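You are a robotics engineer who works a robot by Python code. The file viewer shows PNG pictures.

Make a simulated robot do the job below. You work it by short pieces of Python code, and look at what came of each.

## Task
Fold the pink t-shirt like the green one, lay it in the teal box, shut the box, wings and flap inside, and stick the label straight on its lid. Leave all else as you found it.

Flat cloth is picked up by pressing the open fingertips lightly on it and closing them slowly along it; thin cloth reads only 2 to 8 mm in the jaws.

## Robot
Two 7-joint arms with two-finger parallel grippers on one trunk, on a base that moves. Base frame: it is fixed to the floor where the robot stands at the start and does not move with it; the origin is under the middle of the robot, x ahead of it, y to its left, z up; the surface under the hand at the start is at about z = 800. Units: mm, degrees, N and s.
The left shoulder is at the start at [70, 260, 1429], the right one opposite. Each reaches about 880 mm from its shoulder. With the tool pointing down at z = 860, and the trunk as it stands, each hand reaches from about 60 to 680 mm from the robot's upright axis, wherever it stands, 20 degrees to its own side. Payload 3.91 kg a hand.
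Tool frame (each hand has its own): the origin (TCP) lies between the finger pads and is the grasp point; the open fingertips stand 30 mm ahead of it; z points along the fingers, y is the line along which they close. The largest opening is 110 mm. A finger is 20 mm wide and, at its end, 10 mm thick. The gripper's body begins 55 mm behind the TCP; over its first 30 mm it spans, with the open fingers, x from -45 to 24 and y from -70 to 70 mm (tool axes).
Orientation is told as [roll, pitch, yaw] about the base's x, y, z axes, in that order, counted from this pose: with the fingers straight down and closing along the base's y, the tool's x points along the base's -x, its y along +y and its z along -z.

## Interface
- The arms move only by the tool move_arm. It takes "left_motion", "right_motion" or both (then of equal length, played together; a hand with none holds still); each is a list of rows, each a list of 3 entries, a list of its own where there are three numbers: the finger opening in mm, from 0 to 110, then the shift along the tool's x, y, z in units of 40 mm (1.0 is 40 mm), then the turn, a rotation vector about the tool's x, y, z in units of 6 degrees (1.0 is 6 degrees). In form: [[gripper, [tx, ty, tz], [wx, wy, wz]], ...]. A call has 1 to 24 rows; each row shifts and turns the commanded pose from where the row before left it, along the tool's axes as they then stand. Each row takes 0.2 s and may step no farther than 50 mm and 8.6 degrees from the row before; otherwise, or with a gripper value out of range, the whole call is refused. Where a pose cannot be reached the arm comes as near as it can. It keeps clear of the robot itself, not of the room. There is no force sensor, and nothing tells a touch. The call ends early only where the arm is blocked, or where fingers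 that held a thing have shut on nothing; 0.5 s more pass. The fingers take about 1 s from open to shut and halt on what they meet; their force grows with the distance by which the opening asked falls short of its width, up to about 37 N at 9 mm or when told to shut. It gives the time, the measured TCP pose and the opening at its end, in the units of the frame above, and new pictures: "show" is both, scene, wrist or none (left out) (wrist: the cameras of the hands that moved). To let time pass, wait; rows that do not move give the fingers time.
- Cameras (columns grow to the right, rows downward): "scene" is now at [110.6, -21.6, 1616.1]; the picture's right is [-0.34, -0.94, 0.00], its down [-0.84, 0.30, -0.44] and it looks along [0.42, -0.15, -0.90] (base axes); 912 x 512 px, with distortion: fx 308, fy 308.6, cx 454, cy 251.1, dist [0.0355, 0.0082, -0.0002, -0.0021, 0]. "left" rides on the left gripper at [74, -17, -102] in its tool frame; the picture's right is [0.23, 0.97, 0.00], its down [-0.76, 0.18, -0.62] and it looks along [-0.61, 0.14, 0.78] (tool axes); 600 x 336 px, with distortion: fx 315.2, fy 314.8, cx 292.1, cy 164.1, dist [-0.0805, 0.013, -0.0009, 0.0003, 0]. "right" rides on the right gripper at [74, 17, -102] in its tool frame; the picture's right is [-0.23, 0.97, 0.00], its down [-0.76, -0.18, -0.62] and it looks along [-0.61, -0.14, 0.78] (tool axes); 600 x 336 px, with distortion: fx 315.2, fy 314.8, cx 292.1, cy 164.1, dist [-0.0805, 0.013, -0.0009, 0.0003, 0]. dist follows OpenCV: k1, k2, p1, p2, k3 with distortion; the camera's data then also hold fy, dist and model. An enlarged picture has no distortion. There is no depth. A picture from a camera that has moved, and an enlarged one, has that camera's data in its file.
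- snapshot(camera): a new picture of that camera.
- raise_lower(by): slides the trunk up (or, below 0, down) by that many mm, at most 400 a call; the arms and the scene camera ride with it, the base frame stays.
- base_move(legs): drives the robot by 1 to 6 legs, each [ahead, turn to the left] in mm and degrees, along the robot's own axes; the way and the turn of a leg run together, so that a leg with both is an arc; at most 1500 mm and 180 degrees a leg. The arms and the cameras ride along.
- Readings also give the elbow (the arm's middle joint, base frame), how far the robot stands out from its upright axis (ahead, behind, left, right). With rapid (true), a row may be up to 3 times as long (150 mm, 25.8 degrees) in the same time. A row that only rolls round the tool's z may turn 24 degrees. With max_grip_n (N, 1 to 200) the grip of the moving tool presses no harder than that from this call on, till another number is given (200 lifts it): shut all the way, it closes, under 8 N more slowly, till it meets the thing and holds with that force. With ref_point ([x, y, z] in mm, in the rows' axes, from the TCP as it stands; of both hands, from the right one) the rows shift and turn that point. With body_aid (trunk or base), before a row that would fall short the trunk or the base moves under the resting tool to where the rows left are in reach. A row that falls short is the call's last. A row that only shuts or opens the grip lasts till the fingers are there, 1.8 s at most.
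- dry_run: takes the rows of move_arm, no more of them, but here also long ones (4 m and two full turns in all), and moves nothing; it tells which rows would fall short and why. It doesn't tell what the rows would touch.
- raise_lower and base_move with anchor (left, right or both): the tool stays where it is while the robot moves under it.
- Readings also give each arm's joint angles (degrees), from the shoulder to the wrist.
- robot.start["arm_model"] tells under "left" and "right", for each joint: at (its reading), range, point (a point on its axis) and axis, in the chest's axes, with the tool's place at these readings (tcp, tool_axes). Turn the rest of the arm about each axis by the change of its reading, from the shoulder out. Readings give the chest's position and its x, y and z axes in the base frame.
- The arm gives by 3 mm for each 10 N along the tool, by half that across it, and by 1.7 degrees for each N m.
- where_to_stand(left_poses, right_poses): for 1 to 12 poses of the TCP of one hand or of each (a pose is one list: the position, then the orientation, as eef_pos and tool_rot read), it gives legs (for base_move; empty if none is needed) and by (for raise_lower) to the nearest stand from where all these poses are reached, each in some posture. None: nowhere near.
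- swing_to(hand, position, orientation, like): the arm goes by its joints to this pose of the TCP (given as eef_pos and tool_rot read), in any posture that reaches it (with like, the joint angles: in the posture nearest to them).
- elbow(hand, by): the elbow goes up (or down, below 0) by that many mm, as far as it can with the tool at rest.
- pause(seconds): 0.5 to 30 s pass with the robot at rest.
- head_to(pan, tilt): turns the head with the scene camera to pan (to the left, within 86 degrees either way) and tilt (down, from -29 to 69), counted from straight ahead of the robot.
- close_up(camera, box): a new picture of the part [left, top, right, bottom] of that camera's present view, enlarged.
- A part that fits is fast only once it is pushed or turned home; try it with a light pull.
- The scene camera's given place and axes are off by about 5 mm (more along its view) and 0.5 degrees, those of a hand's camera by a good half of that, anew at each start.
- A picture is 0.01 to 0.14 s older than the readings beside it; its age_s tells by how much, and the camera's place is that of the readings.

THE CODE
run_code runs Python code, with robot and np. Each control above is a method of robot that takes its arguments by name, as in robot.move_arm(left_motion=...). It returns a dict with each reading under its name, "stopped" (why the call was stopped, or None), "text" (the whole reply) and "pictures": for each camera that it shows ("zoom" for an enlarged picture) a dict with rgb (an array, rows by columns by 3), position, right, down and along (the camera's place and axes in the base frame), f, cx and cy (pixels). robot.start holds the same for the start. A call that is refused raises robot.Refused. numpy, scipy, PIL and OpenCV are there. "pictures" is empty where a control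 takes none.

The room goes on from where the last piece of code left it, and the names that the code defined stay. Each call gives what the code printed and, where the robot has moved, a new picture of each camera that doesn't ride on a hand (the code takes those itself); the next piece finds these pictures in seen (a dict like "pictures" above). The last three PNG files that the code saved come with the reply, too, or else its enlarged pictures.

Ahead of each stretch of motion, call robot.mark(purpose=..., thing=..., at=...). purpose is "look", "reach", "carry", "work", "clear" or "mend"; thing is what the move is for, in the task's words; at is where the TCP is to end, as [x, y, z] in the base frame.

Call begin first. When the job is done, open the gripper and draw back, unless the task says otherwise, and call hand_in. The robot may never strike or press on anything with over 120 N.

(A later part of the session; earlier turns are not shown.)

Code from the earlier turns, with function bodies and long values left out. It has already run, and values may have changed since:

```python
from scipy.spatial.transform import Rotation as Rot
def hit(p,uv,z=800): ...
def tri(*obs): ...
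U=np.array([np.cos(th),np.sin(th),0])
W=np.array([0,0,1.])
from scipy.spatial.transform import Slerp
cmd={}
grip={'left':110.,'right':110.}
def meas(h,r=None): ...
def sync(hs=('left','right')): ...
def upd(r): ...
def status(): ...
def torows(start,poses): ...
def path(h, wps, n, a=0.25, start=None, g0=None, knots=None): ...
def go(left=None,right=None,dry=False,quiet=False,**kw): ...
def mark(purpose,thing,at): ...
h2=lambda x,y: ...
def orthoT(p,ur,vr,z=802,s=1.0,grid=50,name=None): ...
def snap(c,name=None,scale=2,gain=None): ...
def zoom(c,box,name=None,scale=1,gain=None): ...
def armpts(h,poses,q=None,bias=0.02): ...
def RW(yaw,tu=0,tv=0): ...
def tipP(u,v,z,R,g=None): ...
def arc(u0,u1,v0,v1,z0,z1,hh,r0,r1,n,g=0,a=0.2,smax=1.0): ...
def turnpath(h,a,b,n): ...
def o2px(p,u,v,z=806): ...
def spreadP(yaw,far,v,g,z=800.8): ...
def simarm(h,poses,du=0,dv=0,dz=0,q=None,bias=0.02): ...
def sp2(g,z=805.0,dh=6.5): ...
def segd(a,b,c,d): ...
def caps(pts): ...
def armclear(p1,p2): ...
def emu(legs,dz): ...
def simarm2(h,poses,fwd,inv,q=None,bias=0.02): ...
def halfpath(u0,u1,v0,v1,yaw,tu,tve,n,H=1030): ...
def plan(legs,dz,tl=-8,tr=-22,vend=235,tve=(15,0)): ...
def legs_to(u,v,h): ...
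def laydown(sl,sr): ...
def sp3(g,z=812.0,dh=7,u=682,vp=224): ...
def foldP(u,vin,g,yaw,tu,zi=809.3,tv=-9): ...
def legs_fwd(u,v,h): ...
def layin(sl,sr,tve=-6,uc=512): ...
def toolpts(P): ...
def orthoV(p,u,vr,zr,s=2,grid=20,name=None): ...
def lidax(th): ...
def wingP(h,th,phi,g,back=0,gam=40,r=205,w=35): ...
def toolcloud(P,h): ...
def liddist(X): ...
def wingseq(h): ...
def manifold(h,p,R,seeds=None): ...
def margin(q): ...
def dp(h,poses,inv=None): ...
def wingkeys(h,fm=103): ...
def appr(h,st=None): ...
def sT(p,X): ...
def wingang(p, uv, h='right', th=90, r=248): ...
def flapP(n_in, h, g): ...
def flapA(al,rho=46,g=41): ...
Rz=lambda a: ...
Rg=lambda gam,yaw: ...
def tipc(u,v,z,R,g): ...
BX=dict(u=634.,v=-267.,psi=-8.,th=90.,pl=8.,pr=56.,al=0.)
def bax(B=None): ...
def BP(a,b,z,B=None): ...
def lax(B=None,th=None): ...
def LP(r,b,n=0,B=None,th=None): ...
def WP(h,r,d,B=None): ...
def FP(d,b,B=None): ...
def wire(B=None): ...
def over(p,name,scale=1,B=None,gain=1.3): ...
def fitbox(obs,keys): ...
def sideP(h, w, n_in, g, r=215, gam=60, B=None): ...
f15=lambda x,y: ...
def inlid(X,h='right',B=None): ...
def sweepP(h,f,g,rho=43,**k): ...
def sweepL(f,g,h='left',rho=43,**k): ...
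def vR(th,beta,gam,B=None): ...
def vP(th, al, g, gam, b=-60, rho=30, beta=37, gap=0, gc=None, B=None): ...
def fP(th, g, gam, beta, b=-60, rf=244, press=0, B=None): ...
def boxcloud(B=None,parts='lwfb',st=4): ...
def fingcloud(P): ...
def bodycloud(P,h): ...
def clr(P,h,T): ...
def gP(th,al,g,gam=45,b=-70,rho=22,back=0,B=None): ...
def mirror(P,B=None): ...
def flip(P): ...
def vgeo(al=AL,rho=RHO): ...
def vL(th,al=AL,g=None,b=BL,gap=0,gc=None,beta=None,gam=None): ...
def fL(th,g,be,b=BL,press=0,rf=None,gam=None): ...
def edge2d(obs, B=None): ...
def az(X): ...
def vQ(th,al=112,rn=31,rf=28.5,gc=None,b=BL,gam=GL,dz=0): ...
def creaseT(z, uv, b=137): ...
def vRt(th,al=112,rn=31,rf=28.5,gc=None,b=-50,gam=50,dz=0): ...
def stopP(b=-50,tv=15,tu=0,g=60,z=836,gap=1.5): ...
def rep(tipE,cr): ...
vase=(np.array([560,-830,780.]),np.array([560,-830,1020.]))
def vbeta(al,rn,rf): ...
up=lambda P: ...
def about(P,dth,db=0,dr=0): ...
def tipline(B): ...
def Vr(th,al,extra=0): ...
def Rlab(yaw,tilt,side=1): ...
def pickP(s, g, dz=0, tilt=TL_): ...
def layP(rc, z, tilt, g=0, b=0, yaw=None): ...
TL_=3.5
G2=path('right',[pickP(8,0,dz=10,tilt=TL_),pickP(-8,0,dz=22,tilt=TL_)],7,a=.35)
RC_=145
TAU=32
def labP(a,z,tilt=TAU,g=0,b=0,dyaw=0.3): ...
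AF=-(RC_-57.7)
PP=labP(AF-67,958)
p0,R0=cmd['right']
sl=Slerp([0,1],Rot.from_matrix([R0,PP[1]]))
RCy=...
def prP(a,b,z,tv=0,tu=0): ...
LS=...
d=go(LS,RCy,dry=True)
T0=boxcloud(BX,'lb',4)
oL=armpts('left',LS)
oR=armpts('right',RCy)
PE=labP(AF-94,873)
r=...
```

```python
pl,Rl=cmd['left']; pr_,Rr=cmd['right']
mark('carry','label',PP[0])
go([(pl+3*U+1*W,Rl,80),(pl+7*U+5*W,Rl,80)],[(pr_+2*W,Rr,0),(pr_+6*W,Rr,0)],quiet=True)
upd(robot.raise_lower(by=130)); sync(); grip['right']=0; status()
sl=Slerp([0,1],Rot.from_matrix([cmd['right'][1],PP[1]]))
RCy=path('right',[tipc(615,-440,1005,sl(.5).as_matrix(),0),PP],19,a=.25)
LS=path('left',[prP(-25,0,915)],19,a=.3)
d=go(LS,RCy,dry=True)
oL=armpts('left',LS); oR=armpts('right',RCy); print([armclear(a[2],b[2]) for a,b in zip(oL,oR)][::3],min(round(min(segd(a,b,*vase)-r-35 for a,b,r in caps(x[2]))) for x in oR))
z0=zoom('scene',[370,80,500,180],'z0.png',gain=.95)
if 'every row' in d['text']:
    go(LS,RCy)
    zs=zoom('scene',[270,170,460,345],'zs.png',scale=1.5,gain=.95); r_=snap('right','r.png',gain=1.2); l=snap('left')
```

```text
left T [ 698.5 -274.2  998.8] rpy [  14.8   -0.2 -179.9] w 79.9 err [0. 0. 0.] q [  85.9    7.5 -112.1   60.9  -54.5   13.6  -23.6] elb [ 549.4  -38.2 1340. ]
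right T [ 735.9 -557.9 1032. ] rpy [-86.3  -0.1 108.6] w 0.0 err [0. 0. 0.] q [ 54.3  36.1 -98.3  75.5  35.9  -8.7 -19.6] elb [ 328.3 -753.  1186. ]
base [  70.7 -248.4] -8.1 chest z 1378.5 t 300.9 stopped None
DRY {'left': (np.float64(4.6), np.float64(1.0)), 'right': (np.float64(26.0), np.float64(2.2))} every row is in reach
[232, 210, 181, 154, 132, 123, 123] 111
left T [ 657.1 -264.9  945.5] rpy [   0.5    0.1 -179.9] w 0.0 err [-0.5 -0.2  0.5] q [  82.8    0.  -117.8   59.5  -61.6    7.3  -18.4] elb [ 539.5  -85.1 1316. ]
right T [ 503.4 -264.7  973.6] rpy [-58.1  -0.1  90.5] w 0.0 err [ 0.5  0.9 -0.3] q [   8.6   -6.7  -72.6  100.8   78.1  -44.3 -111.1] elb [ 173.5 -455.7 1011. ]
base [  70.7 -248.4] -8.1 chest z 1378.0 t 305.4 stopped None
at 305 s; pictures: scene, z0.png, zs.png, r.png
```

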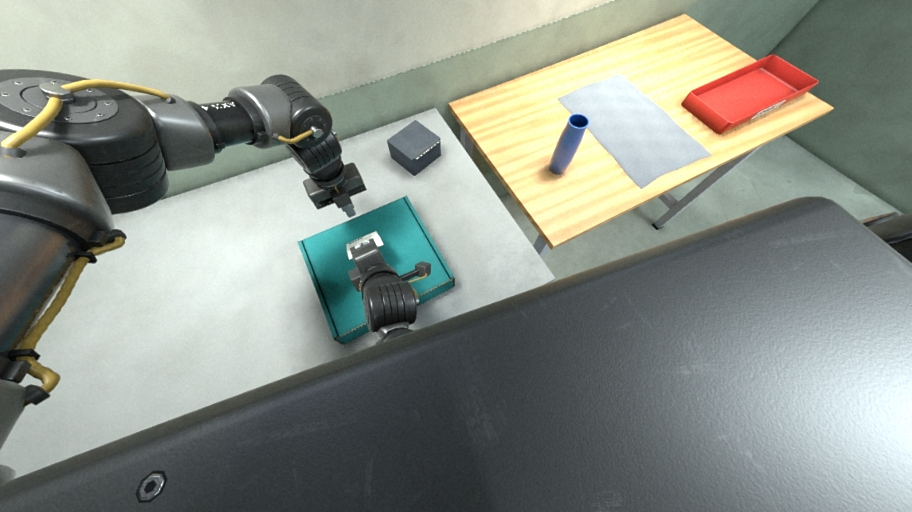

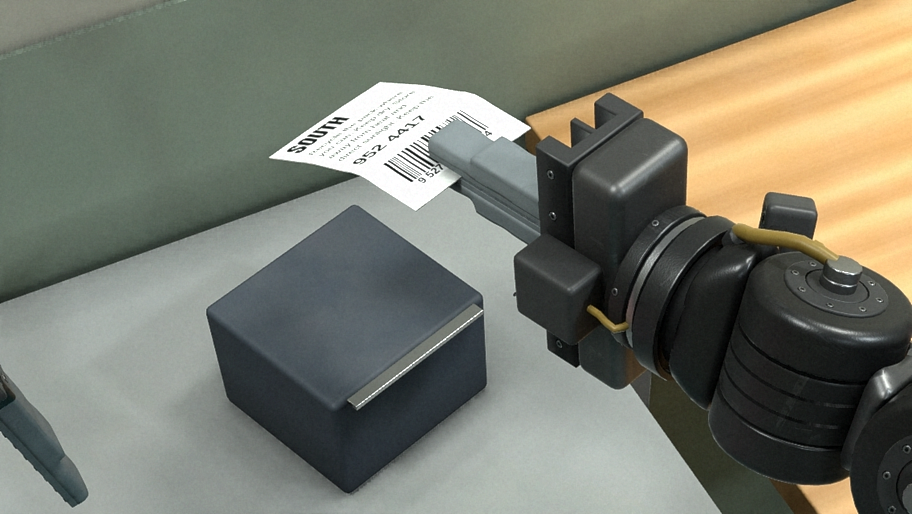

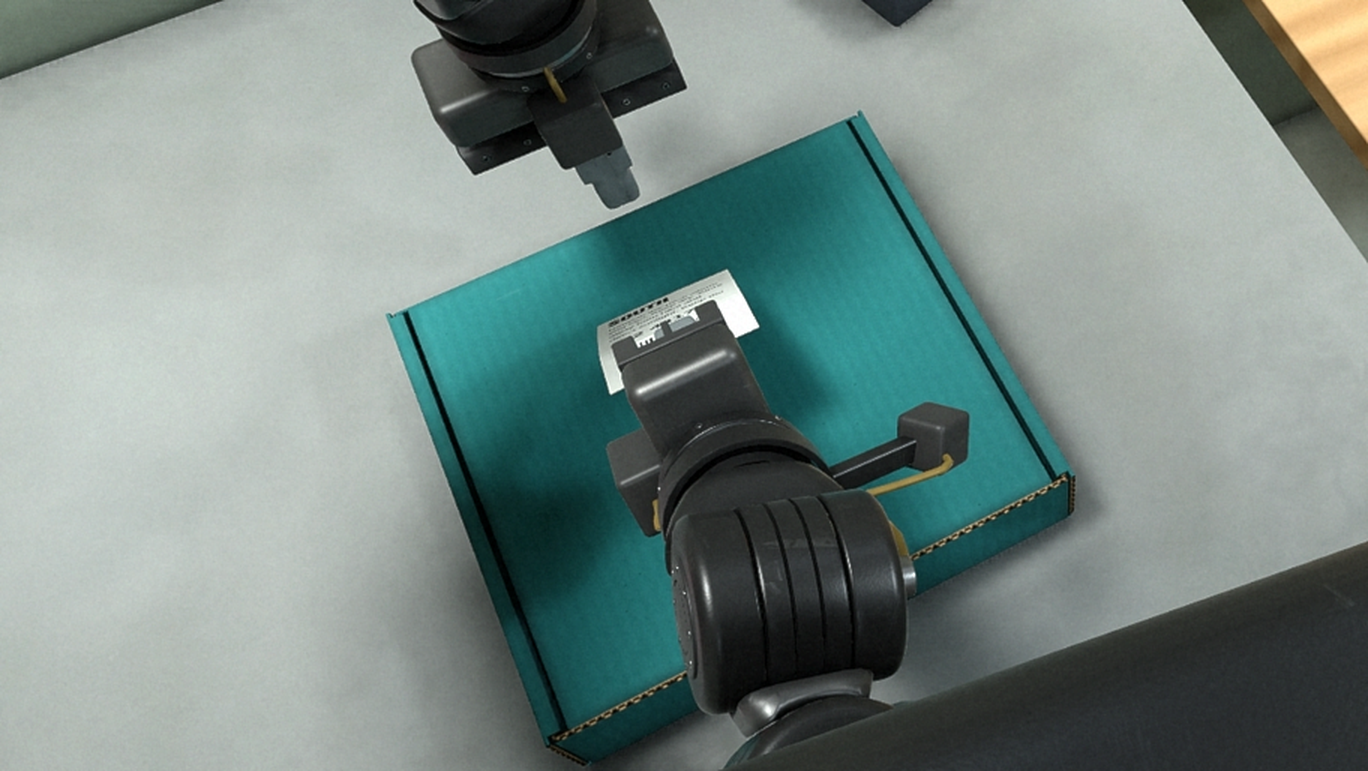

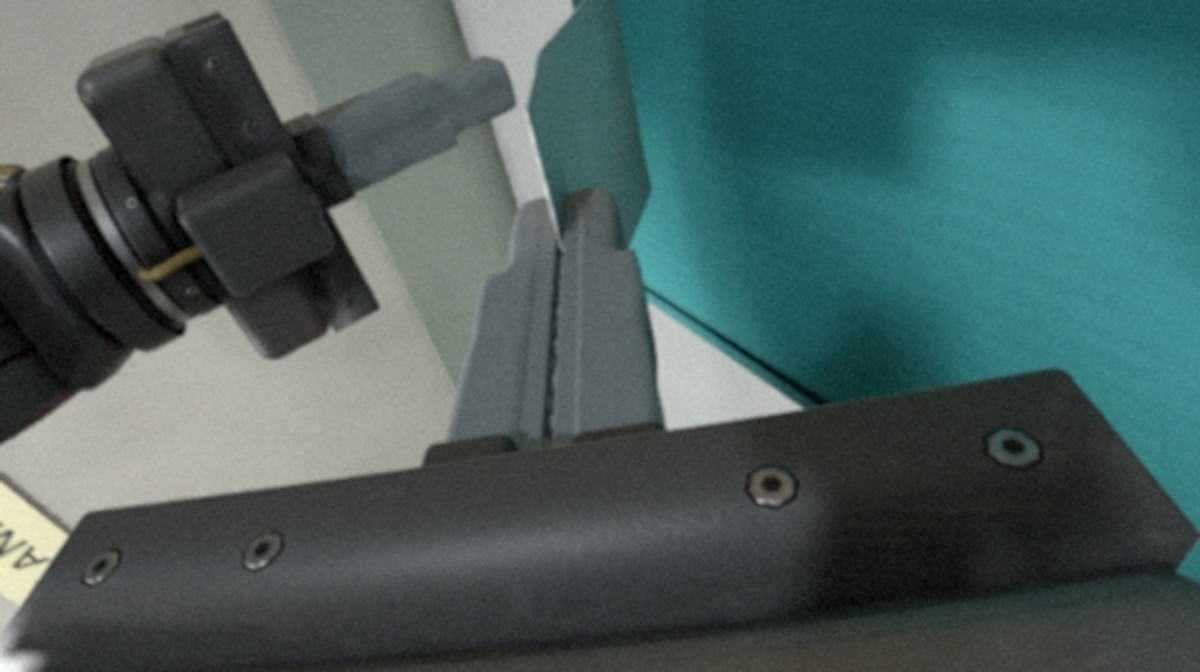

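```python
fitbox([(zs,f15(387,315),lambda B:BP(2,151.5,860,B)),(zs,f15(861,111),lambda B:BP(2,-151.5,860,B)),(zs,f15(1075,475),lambda B:BP(-276,-151.5,860,B)),(zs,f15(545,742),lambda B:BP(-276,151.5,860,B))],['u','v','psi'])
def inbox(X): o,bu,bv=bax(); d=X-o; return np.array([d@bu,d@bv,X[2]]).round(1)
TLx,e=tri((zs,f15(597,326)),(r_,h2(650,188))); print('TL',inbox(TLx),e)
TRx=hit(zs,f15(727,270),TLx[2]); print('TR',inbox(TRx))
BRx,e=tri((zs,f15(759,329)),(r_,h2(528,107))); print('BR',inbox(BRx),e); BLx=hit(zs,f15(609,394),BRx[2]); print('BL',inbox(BLx))
for a,b in((TLx,TRx),(BLx,BRx)): dd=inbox(a)-inbox(b); print('skew',np.degrees(np.arctan2(-dd[0],dd[1])).round(2),np.linalg.norm(dd).round(1))
p,R=meas('right'); print('tips',inbox(p+30*R[:,2]))
im=orthoT(zs,(390,700),(-430,-100),z=float(TLx[2]),s=3,grid=0,name='o.png')
```

```text
{'u': 681.2, 'v': -265.7, 'psi': 0.6, 'th': 0.0, 'pl': 106.5, 'pr': 102.5, 'al': 90} [0.6 0.5 0.6 1.1]
TL [-81.1  43.5 889. ] [1.2, 1.2]
TR [-83.3 -32.6 889. ]
BR [-169.7  -33.3  965.6] [1.6, 1.6]
BL [-168.7   45.   965.6]
skew -1.66 76.1
skew -0.73 78.3
tips [-152.4    2.9  957.7]
at 305 s; pictures: o.png
```

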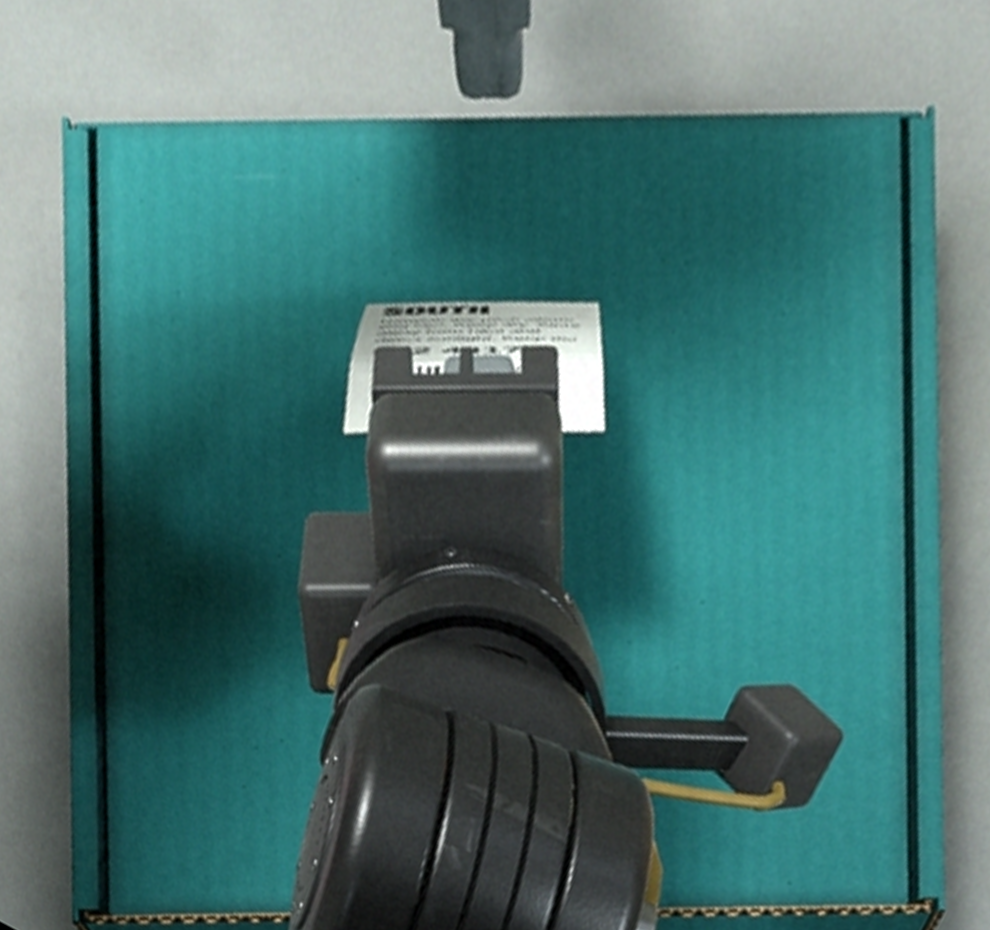

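```python
g_=im.astype(float)
def edgefit(img,xs,y0,y1,ch):
    P=[]
    for x in xs:
        c=ch(img[y0:y1,x-1:x+2].mean(1)); dd=np.abs(np.diff(c)); k=dd.argmax(); lo,hi=max(k-2,0),k+3; P.append((x,y0+(dd[lo:hi]*np.arange(len(dd))[lo:hi]).sum()/dd[lo:hi].sum()))
    P=np.array(P); m=np.polyfit(P[:,0],P[:,1],1); return round(float(-np.degrees(np.arctan(m[0]))),2),round(float(np.std(P[:,1]-np.polyval(m,P[:,0]))),2)
red=lambda c:c[:,0]
print('box back',edgefit(g_,range(120,890,10),100,135,red),'label far',edgefit(g_,range(500,592,4),292,312,red),'label near',edgefit(g_,list(range(347,365,3))+list(range(567,602,3)),422,445,red))
BL_=-4.5
LY=path('right',[labP(-157,932,b=BL_,dyaw=0),labP(-171,910,b=BL_,dyaw=0),labP(-179,890,b=BL_,dyaw=0),labP(-181.5,874,b=BL_,dyaw=0)],16,a=.2)
LQ=path('left',[prP(-60,0,912),prP(-104,0,885)],16,a=.25); 
d=go(LQ,LY,dry=True); T0=boxcloud(BX,'lb',3); print([clr(P,'right',T0) for P in LY[-4:]])
print(min(np.linalg.norm(np.r_[bodycloud(a,'left'),fingcloud(a)][:,None]-np.r_[bodycloud(b,'right'),fingcloud(b)][None],axis=2).min() for a,b in zip(LQ,LY)).round(),np.degrees(Rot.from_matrix(cmd['right'][1].T@LY[-1][1]).magnitude()))
# clearance of the left fingertips above the label as it sinks
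print([(int(inbox(a[0]+30*a[1][:,2])[0]),int(inbox(a[0]+30*a[1][:,2])[2]),int(inbox(b[0]+30*b[1][:,2])[2])) for a,b in zip(LQ,LY)])
```

```text
box back (0.75, 0.28) label far (-0.49, 0.25) label near (0.33, 0.31)
DRY {'left': (np.float64(7.1), np.float64(0.1)), 'right': (np.float64(6.9), np.float64(0.0))} every row is in reach
[(18, 20), (16, 14), (15, 10), (13, 8)]
65.0 0.031676065920773176
[(-25, 915, 955), (-29, 914, 951), (-34, 914, 945), (-41, 914, 939), (-48, 913, 933), (-54, 912, 927), (-60, 911, 922), (-66, 910, 916), (-72, 908, 911), (-78, 905, 905), (-84, 901, 898), (-90, 897, 892), (-95, 892, 886), (-99, 889, 880), (-102, 886, 876), (-104, 885, 874)]
at 305 s; pictures: scene
```

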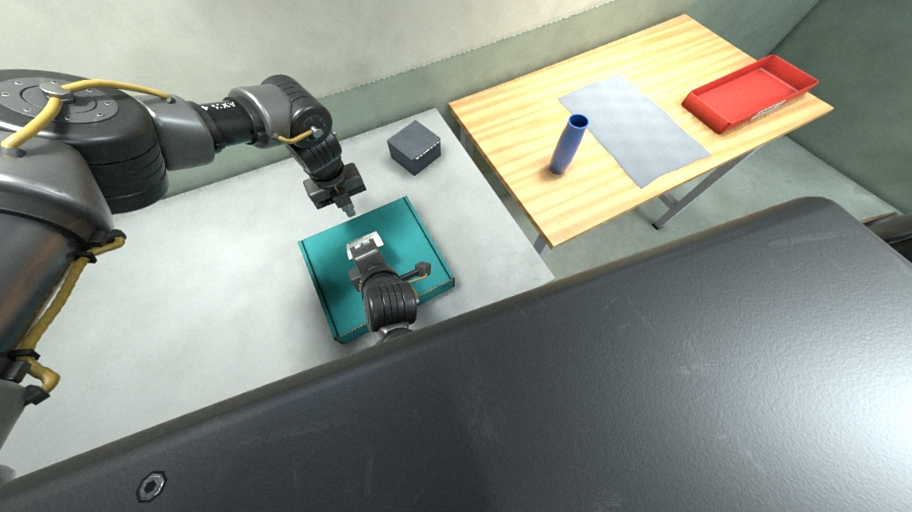

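```python
DY=0.6
LY=path('right',[labP(-157,932,b=BL_-.5,dyaw=DY),labP(-171,910,b=BL_-.5,dyaw=DY),labP(-179,890,b=BL_-.5,dyaw=DY),labP(-181.5,874,b=BL_-.5,dyaw=DY)],16,a=.2)
mark('carry','label',LY[-1][0]); go(LQ,LY)
zs=zoom('scene',[300,190,440,310],'zs.png',gain=.95); r_=snap('right','r.png',gain=1.2); l=snap('left','l.png',gain=1.2)
```

```text
left T [ 577.  -266.9  915.2] rpy [   0.3    0.3 -179.6] w 0.0 err [-0.2 -0.1  0.2] q [  79.     3.4 -115.5   77.4  -61.9   -5.5   -6.1] elb [ 539.   -62.7 1293. ]
right T [ 475.5 -272.3  889.2] rpy [-58.1  -0.1  91. ] w 0.0 err [ 1.1  0.9 -0.7] q [  0.2  -2.7 -67.8  91.5  61.  -33.3 -94.6] elb [ 118.2 -475.  1002. ]
base [  70.7 -248.4] -8.1 chest z 1378.5 t 308.8 stopped None
at 309 s; pictures: scene, zs.png, r.png, l.png
```

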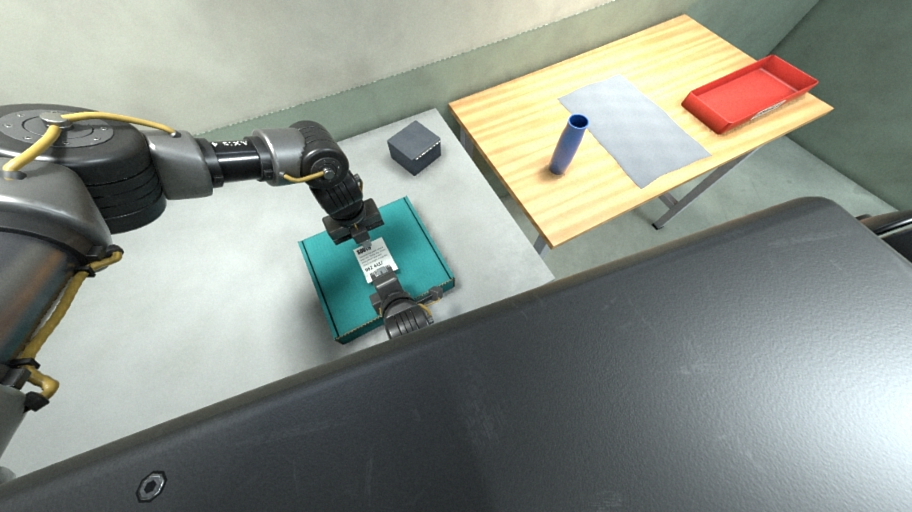

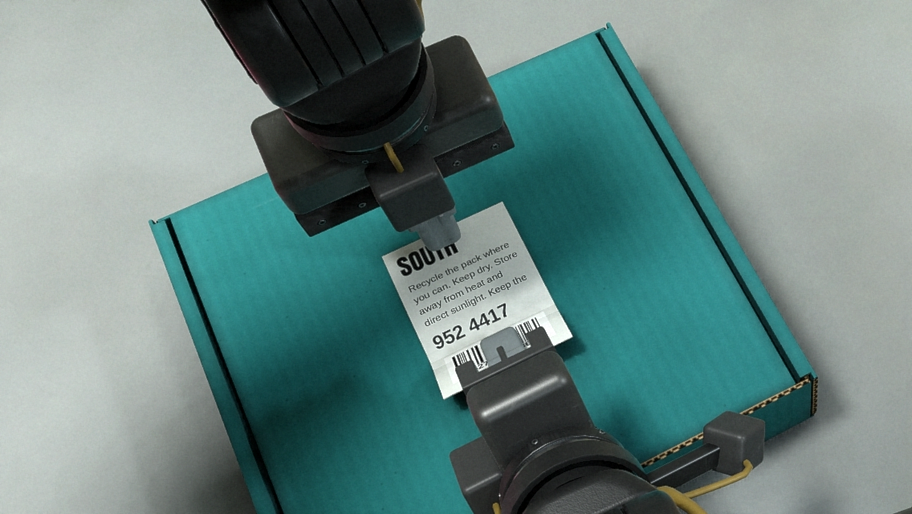

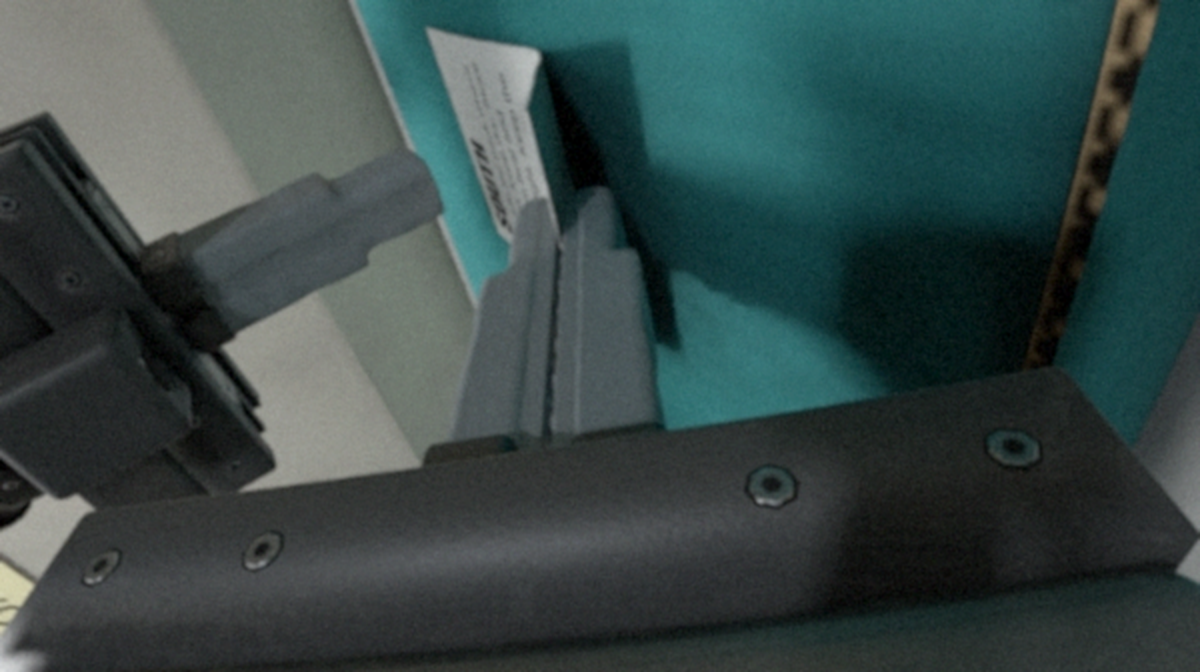

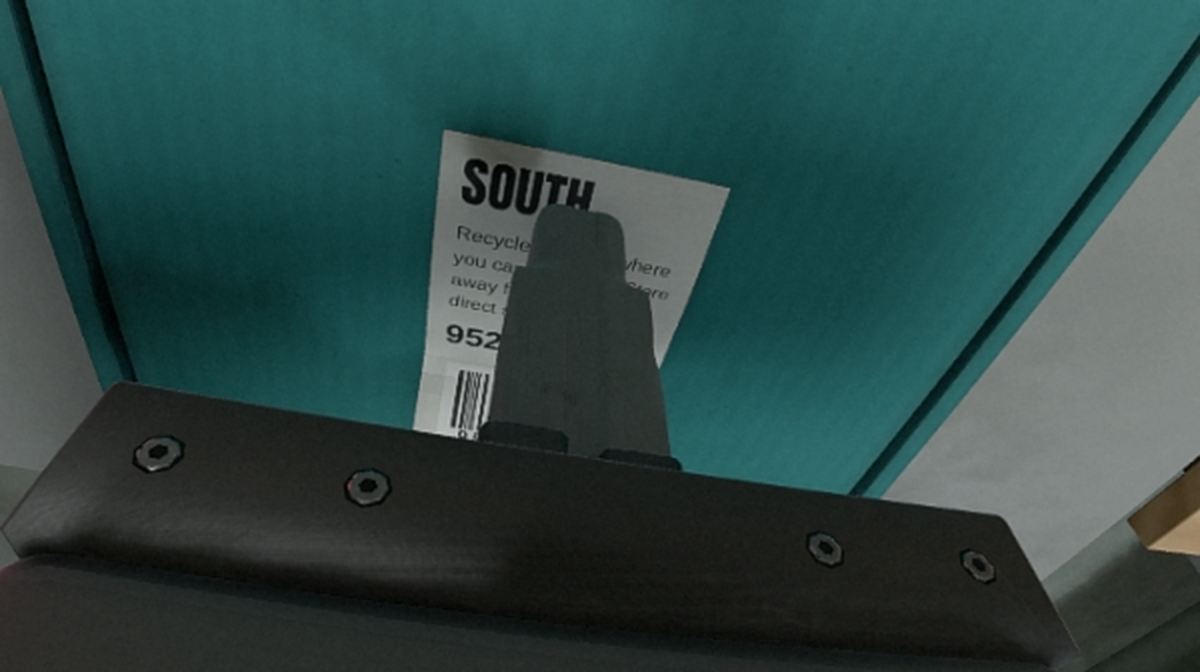

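```python
zq=zoom('scene',[280,190,470,330])
def vfit(img,ys,x0,x1,ch): 
    a,s=edgefit(img.transpose(1,0,2),ys,x0,x1,ch); return -a,s
im=orthoT(zq,(390,700),(-430,-100),z=861.5,s=3,grid=0,name='o.png').astype(float)
il=orthoT(l,(480,680),(-430,-100),z=861.5,s=3,grid=0,name='o2.png').astype(float)
for uv in[(383,256),(502,202)]: print(inbox(hit(zs,uv,861.5)))
for uv in[(444,129),(731,188)]: print(inbox(hit(l,h2(*uv),861.5)))
```

```text
[-88.5  36.9 861.5]
[-88.3 -38.8 861.5]
[-91.2  37.7 861.5]
[-90.3 -40.4 861.5]
at 309 s; pictures: o.png, o2.png
```

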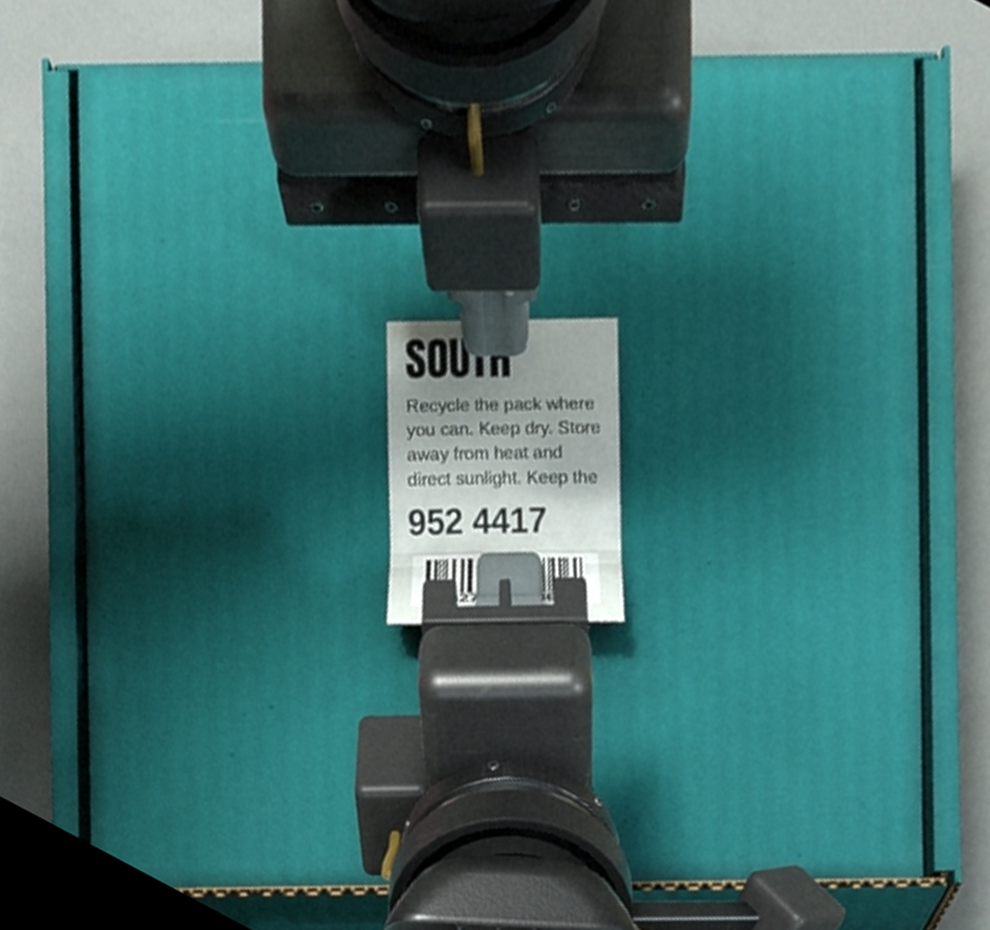

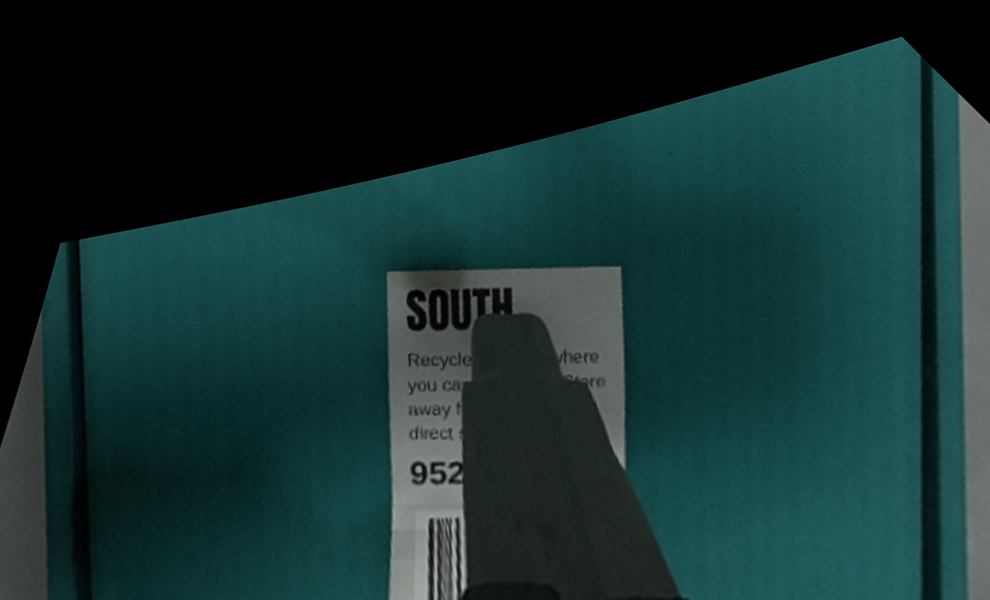

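```python
def prG(a,z,g=34,b=-1): P=prP(a,b,z); return (P[0],P[1],g)
L1=path('left',[prG(-103,866)],5,a=.3); L1=[(x[0],x[1],34) for x in L1]+[prG(-103,861),prG(-103,858),prG(-103,858)]
mark('work','label',L1[-1][0]); go(L1,None,max_grip_n=200)
p0,R0=cmd['right']; upv=R0[:,1]*np.sign(R0[2,1])
RO=[(p0+2*upv,R0,6),(p0+5.5*upv,R0,13),(p0+6.5*upv,R0,14)]
Pa=(p0+6.5*upv-36*R0[:,2],R0,14); RPK=labP(-215,975,tilt=40,g=30,b=-225,dyaw=25)
RO2=path('right',[Pa,labP(-222,925,tilt=34,g=20,b=-60,dyaw=6),RPK],18,a=.2,start=RO[-1][:2],g0=14,knots=[.3,.55,1])
d=go(None,RO+RO2,dry=True); print([clr(P,'right',T0) for P in RO+RO2[:9]])
if 'every row' in d['text']:
    mark('clear','label',RPK[0]); go(None,RO+RO2)
    zs=zoom('scene',[300,190,440,330],'zs.png',gain=.95); r_=snap('right','r.png',gain=1.2); l=snap('left','l.png',gain=1.4)
```

```text
left T [ 577.9 -267.8  894.7] rpy [   0.1    0.5 -179.5] w 34.0 err [-0.3  0.   6.7] q [  76.7    2.2 -116.6   73.5  -60.3   -5.8   -8.3] elb [ 533.4  -70.  1278. ]
right T [ 475.3 -272.3  888.4] rpy [-58.   -0.1  91. ] w 0.0 err [ 0.9  0.9 -1.5] q [  0.3  -2.7 -67.7  91.3  60.8 -33.4 -94.4] elb [ 119.2 -474.8 1002. ]
base [  70.7 -248.4] -8.1 chest z 1378.7 t 310.5 stopped None
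DRY {'right': (np.float64(28.4), np.float64(2.9))} every row is in reach
[(14, 7), (13, 7), (13, 8), (15, 9), (20, 10), (27, 13), (35, 17), (42, 22), (49, 27), (56, 33), (64, 39), (72, 46)]
left T [ 577.9 -267.8  894.7] rpy [   0.1    0.6 -179.5] w 34.0 err [-0.3  0.   6.7] q [  76.8    2.2 -116.6   73.5  -60.3   -5.9   -8.2] elb [ 533.4  -70.  1278. ]
right T [ 447.7 -501.4  993.8] rpy [-50.3   0.1 115.6] w 28.9 err [-0.3  1.6 -0.5] q [ 29.2  56.7 -77.  131.4   1.9 -48.2 -33.2] elb [ 174.1 -833.  1179. ]
base [  70.7 -248.4] -8.1 chest z 1378.4 t 315.7 stopped None
at 316 s; pictures: scene, zs.png, r.png, l.png
```

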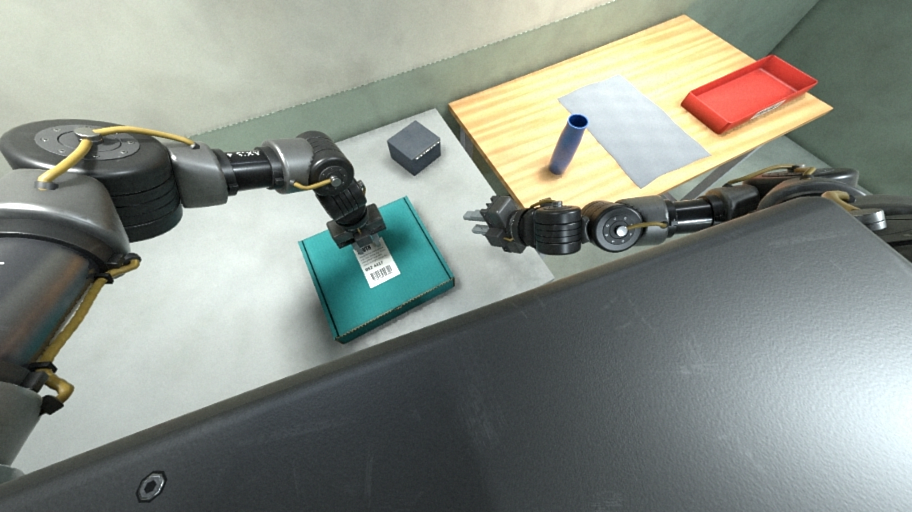

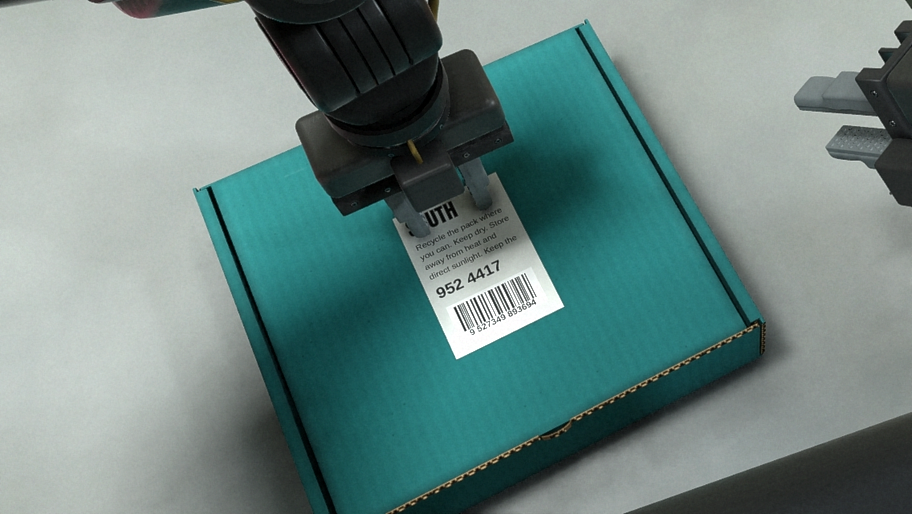

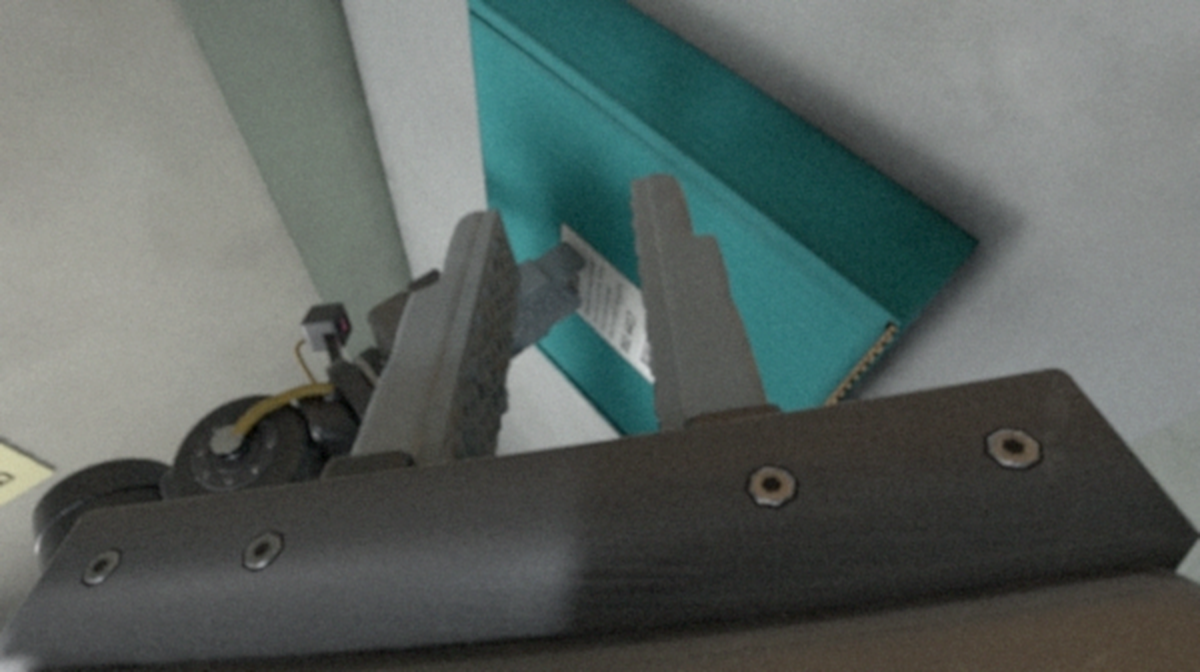

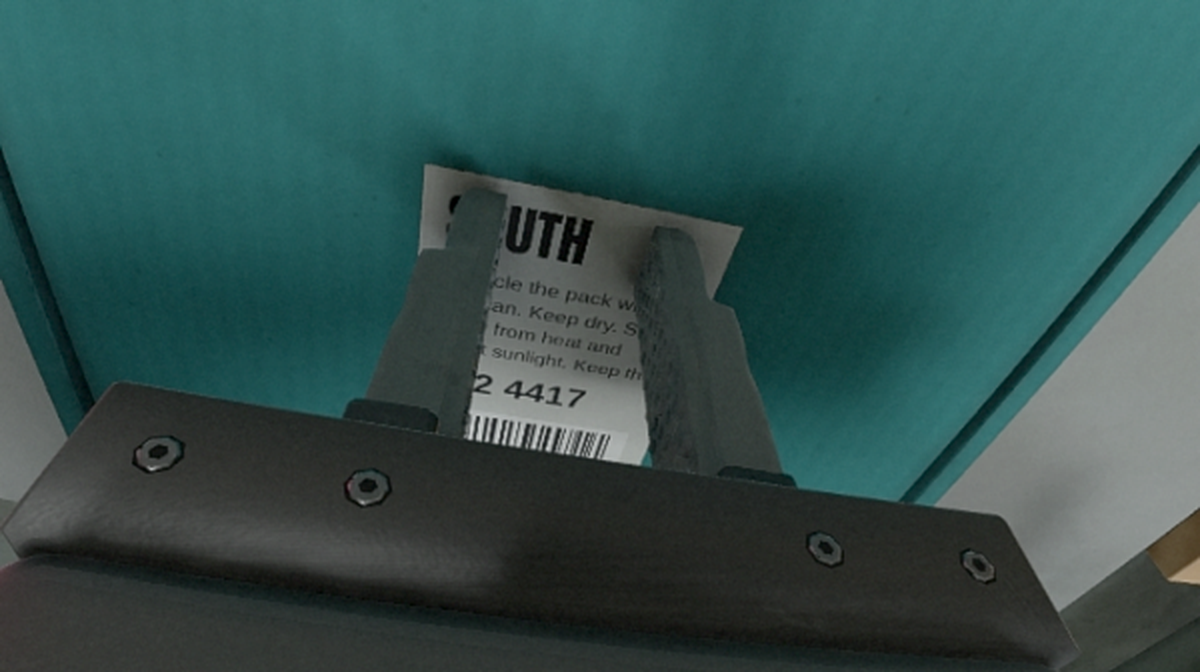

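```python
LPs=[]; a0=-103
for a1 in(-132,-161,-190):
    LPs+=[prG(a0,868),prG((a0+a1)/2,872),prG(a1,869),prG(a1,863),prG(a1,860),prG(a1,860),prG(a1,860)]; a0=a1
d=go(LPs,None,dry=True)
if 'every row' in d['text']:
    mark('work','label',LPs[-1][0]); go(LPs,None)
    zs=zoom('scene',[300,190,440,330],'zs.png',gain=.95); l=snap('left','l.png',gain=1.4)
```

```text
DRY {'left': (np.float64(15.0), np.float64(0.0))} every row is in reach
left T [ 490.9 -269.5  893.1] rpy [   0.1    0.5 -179.6] w 34.0 err [-0.3 -0.7  3.1] q [  74.7    3.  -115.9   91.1  -63.5  -16.3    6.6] elb [ 531.2  -64.3 1266. ]
right T [ 449.1 -501.8  993. ] rpy [-50.2   0.  115.6] w 28.9 err [ 1.   1.1 -1.3] q [ 29.2  56.7 -77.  131.2   1.9 -48.1 -33.1] elb [ 174.1 -833.  1179. ]
base [  70.7 -248.4] -8.1 chest z 1378.6 t 320.0 stopped None
at 320 s; pictures: scene, zs.png, l.png
```

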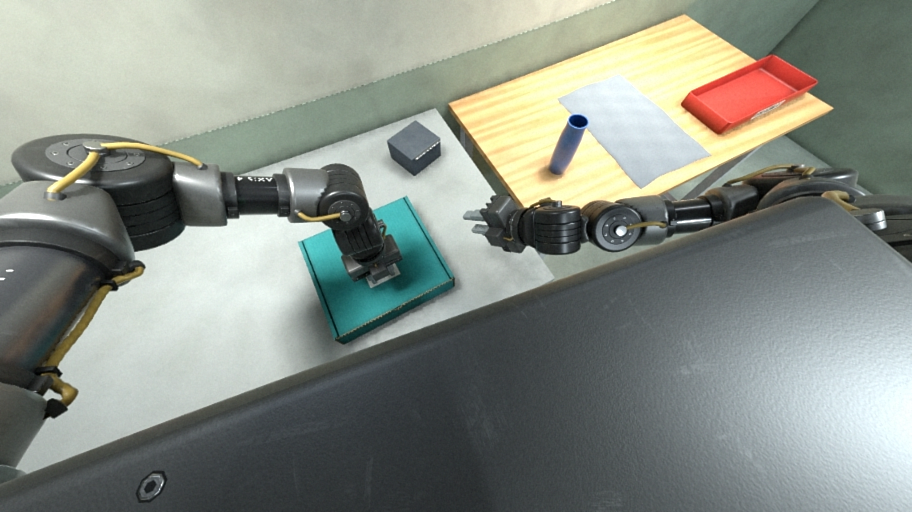

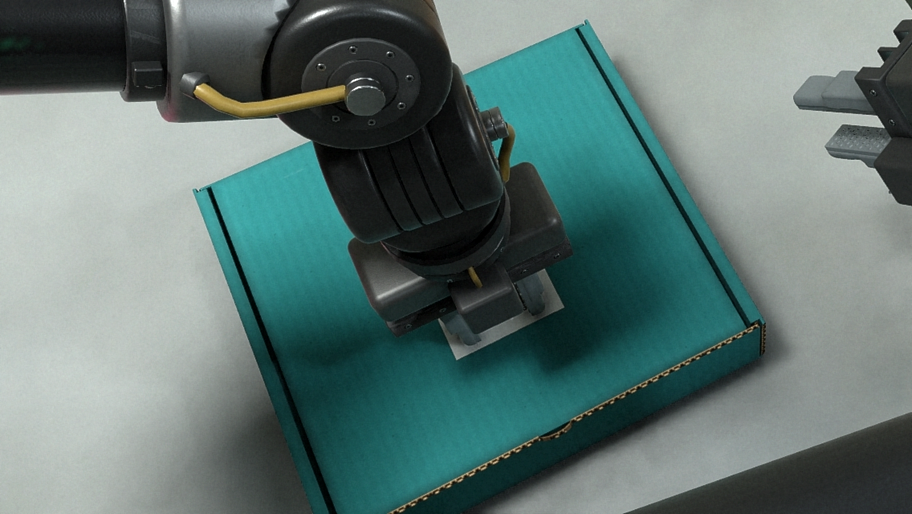

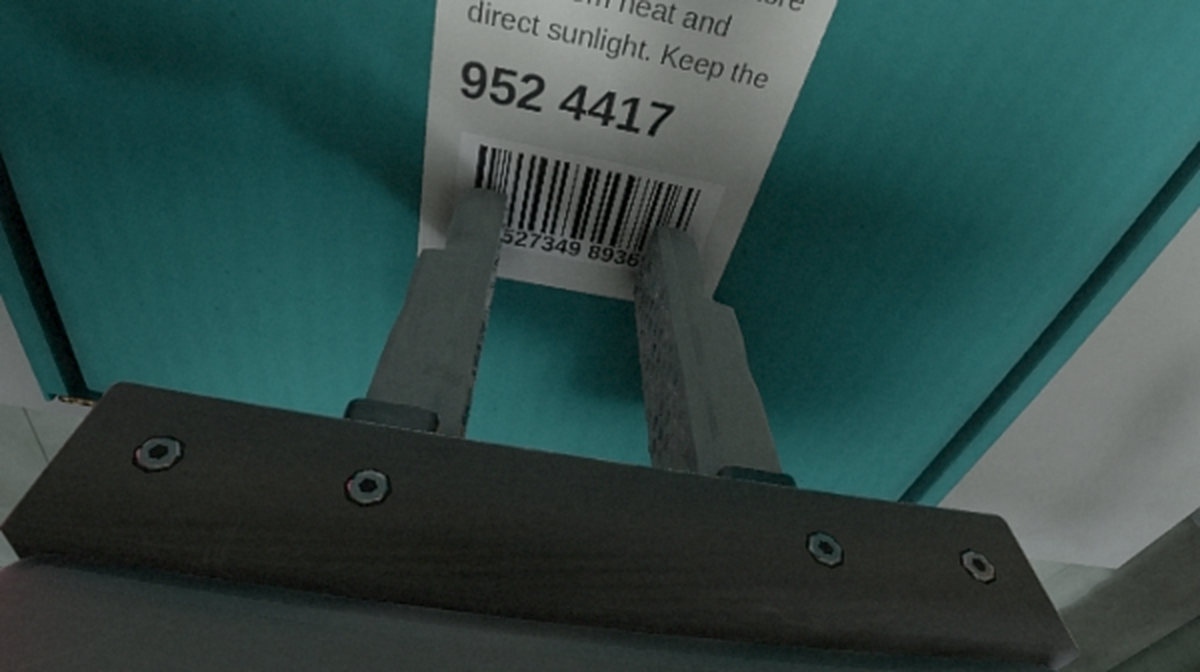

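```python
PLend=tipc(520,-40,990,RW(180,0,15),100)
LR=path('left',[prG(-190,890),PLend],16,a=.25,knots=[.22,1])
pr_,Rr=cmd['right']; RR=path('right',[(pr_+25*W,Rr,100)],16,a=.3)
d=go(LR,RR,dry=True)
if 'every row' in d['text']:
    mark('clear','label',PLend[0]); go(LR,RR)
    zq=zoom('scene',[280,185,475,355],'zq.png',scale=1.5); r_=snap('right','r.png',gain=1.2)
    im=orthoT(zq,(385,700),(-430,-100),z=863,s=3,grid=0,name='o.png').astype(float)
```

```text
DRY {'left': (np.float64(36.7), np.float64(1.5)), 'right': (np.float64(2.0), np.float64(0.0))} every row is in reach
left T [ 520.   -31.9 1018.1] rpy [ 15.2   0.3 180. ] w 101.0 err [-0.   0.4 -0.9] q [  88.1   54.3 -112.2  121.8  -55.2   -8.8  -19.2] elb [ 457.   248.2 1358.9]
right T [ 447.7 -502.  1018.5] rpy [-50.2  -0.2 115.6] w 99.9 err [-0.4  0.9 -0.8] q [ 33.   58.3 -77.  135.2  -3.5 -50.9 -26.9] elb [ 181.7 -840.7 1194. ]
base [  70.7 -248.4] -8.1 chest z 1378.3 t 324.5 stopped None
at 325 s; pictures: scene, zq.png, r.png, o.png
```

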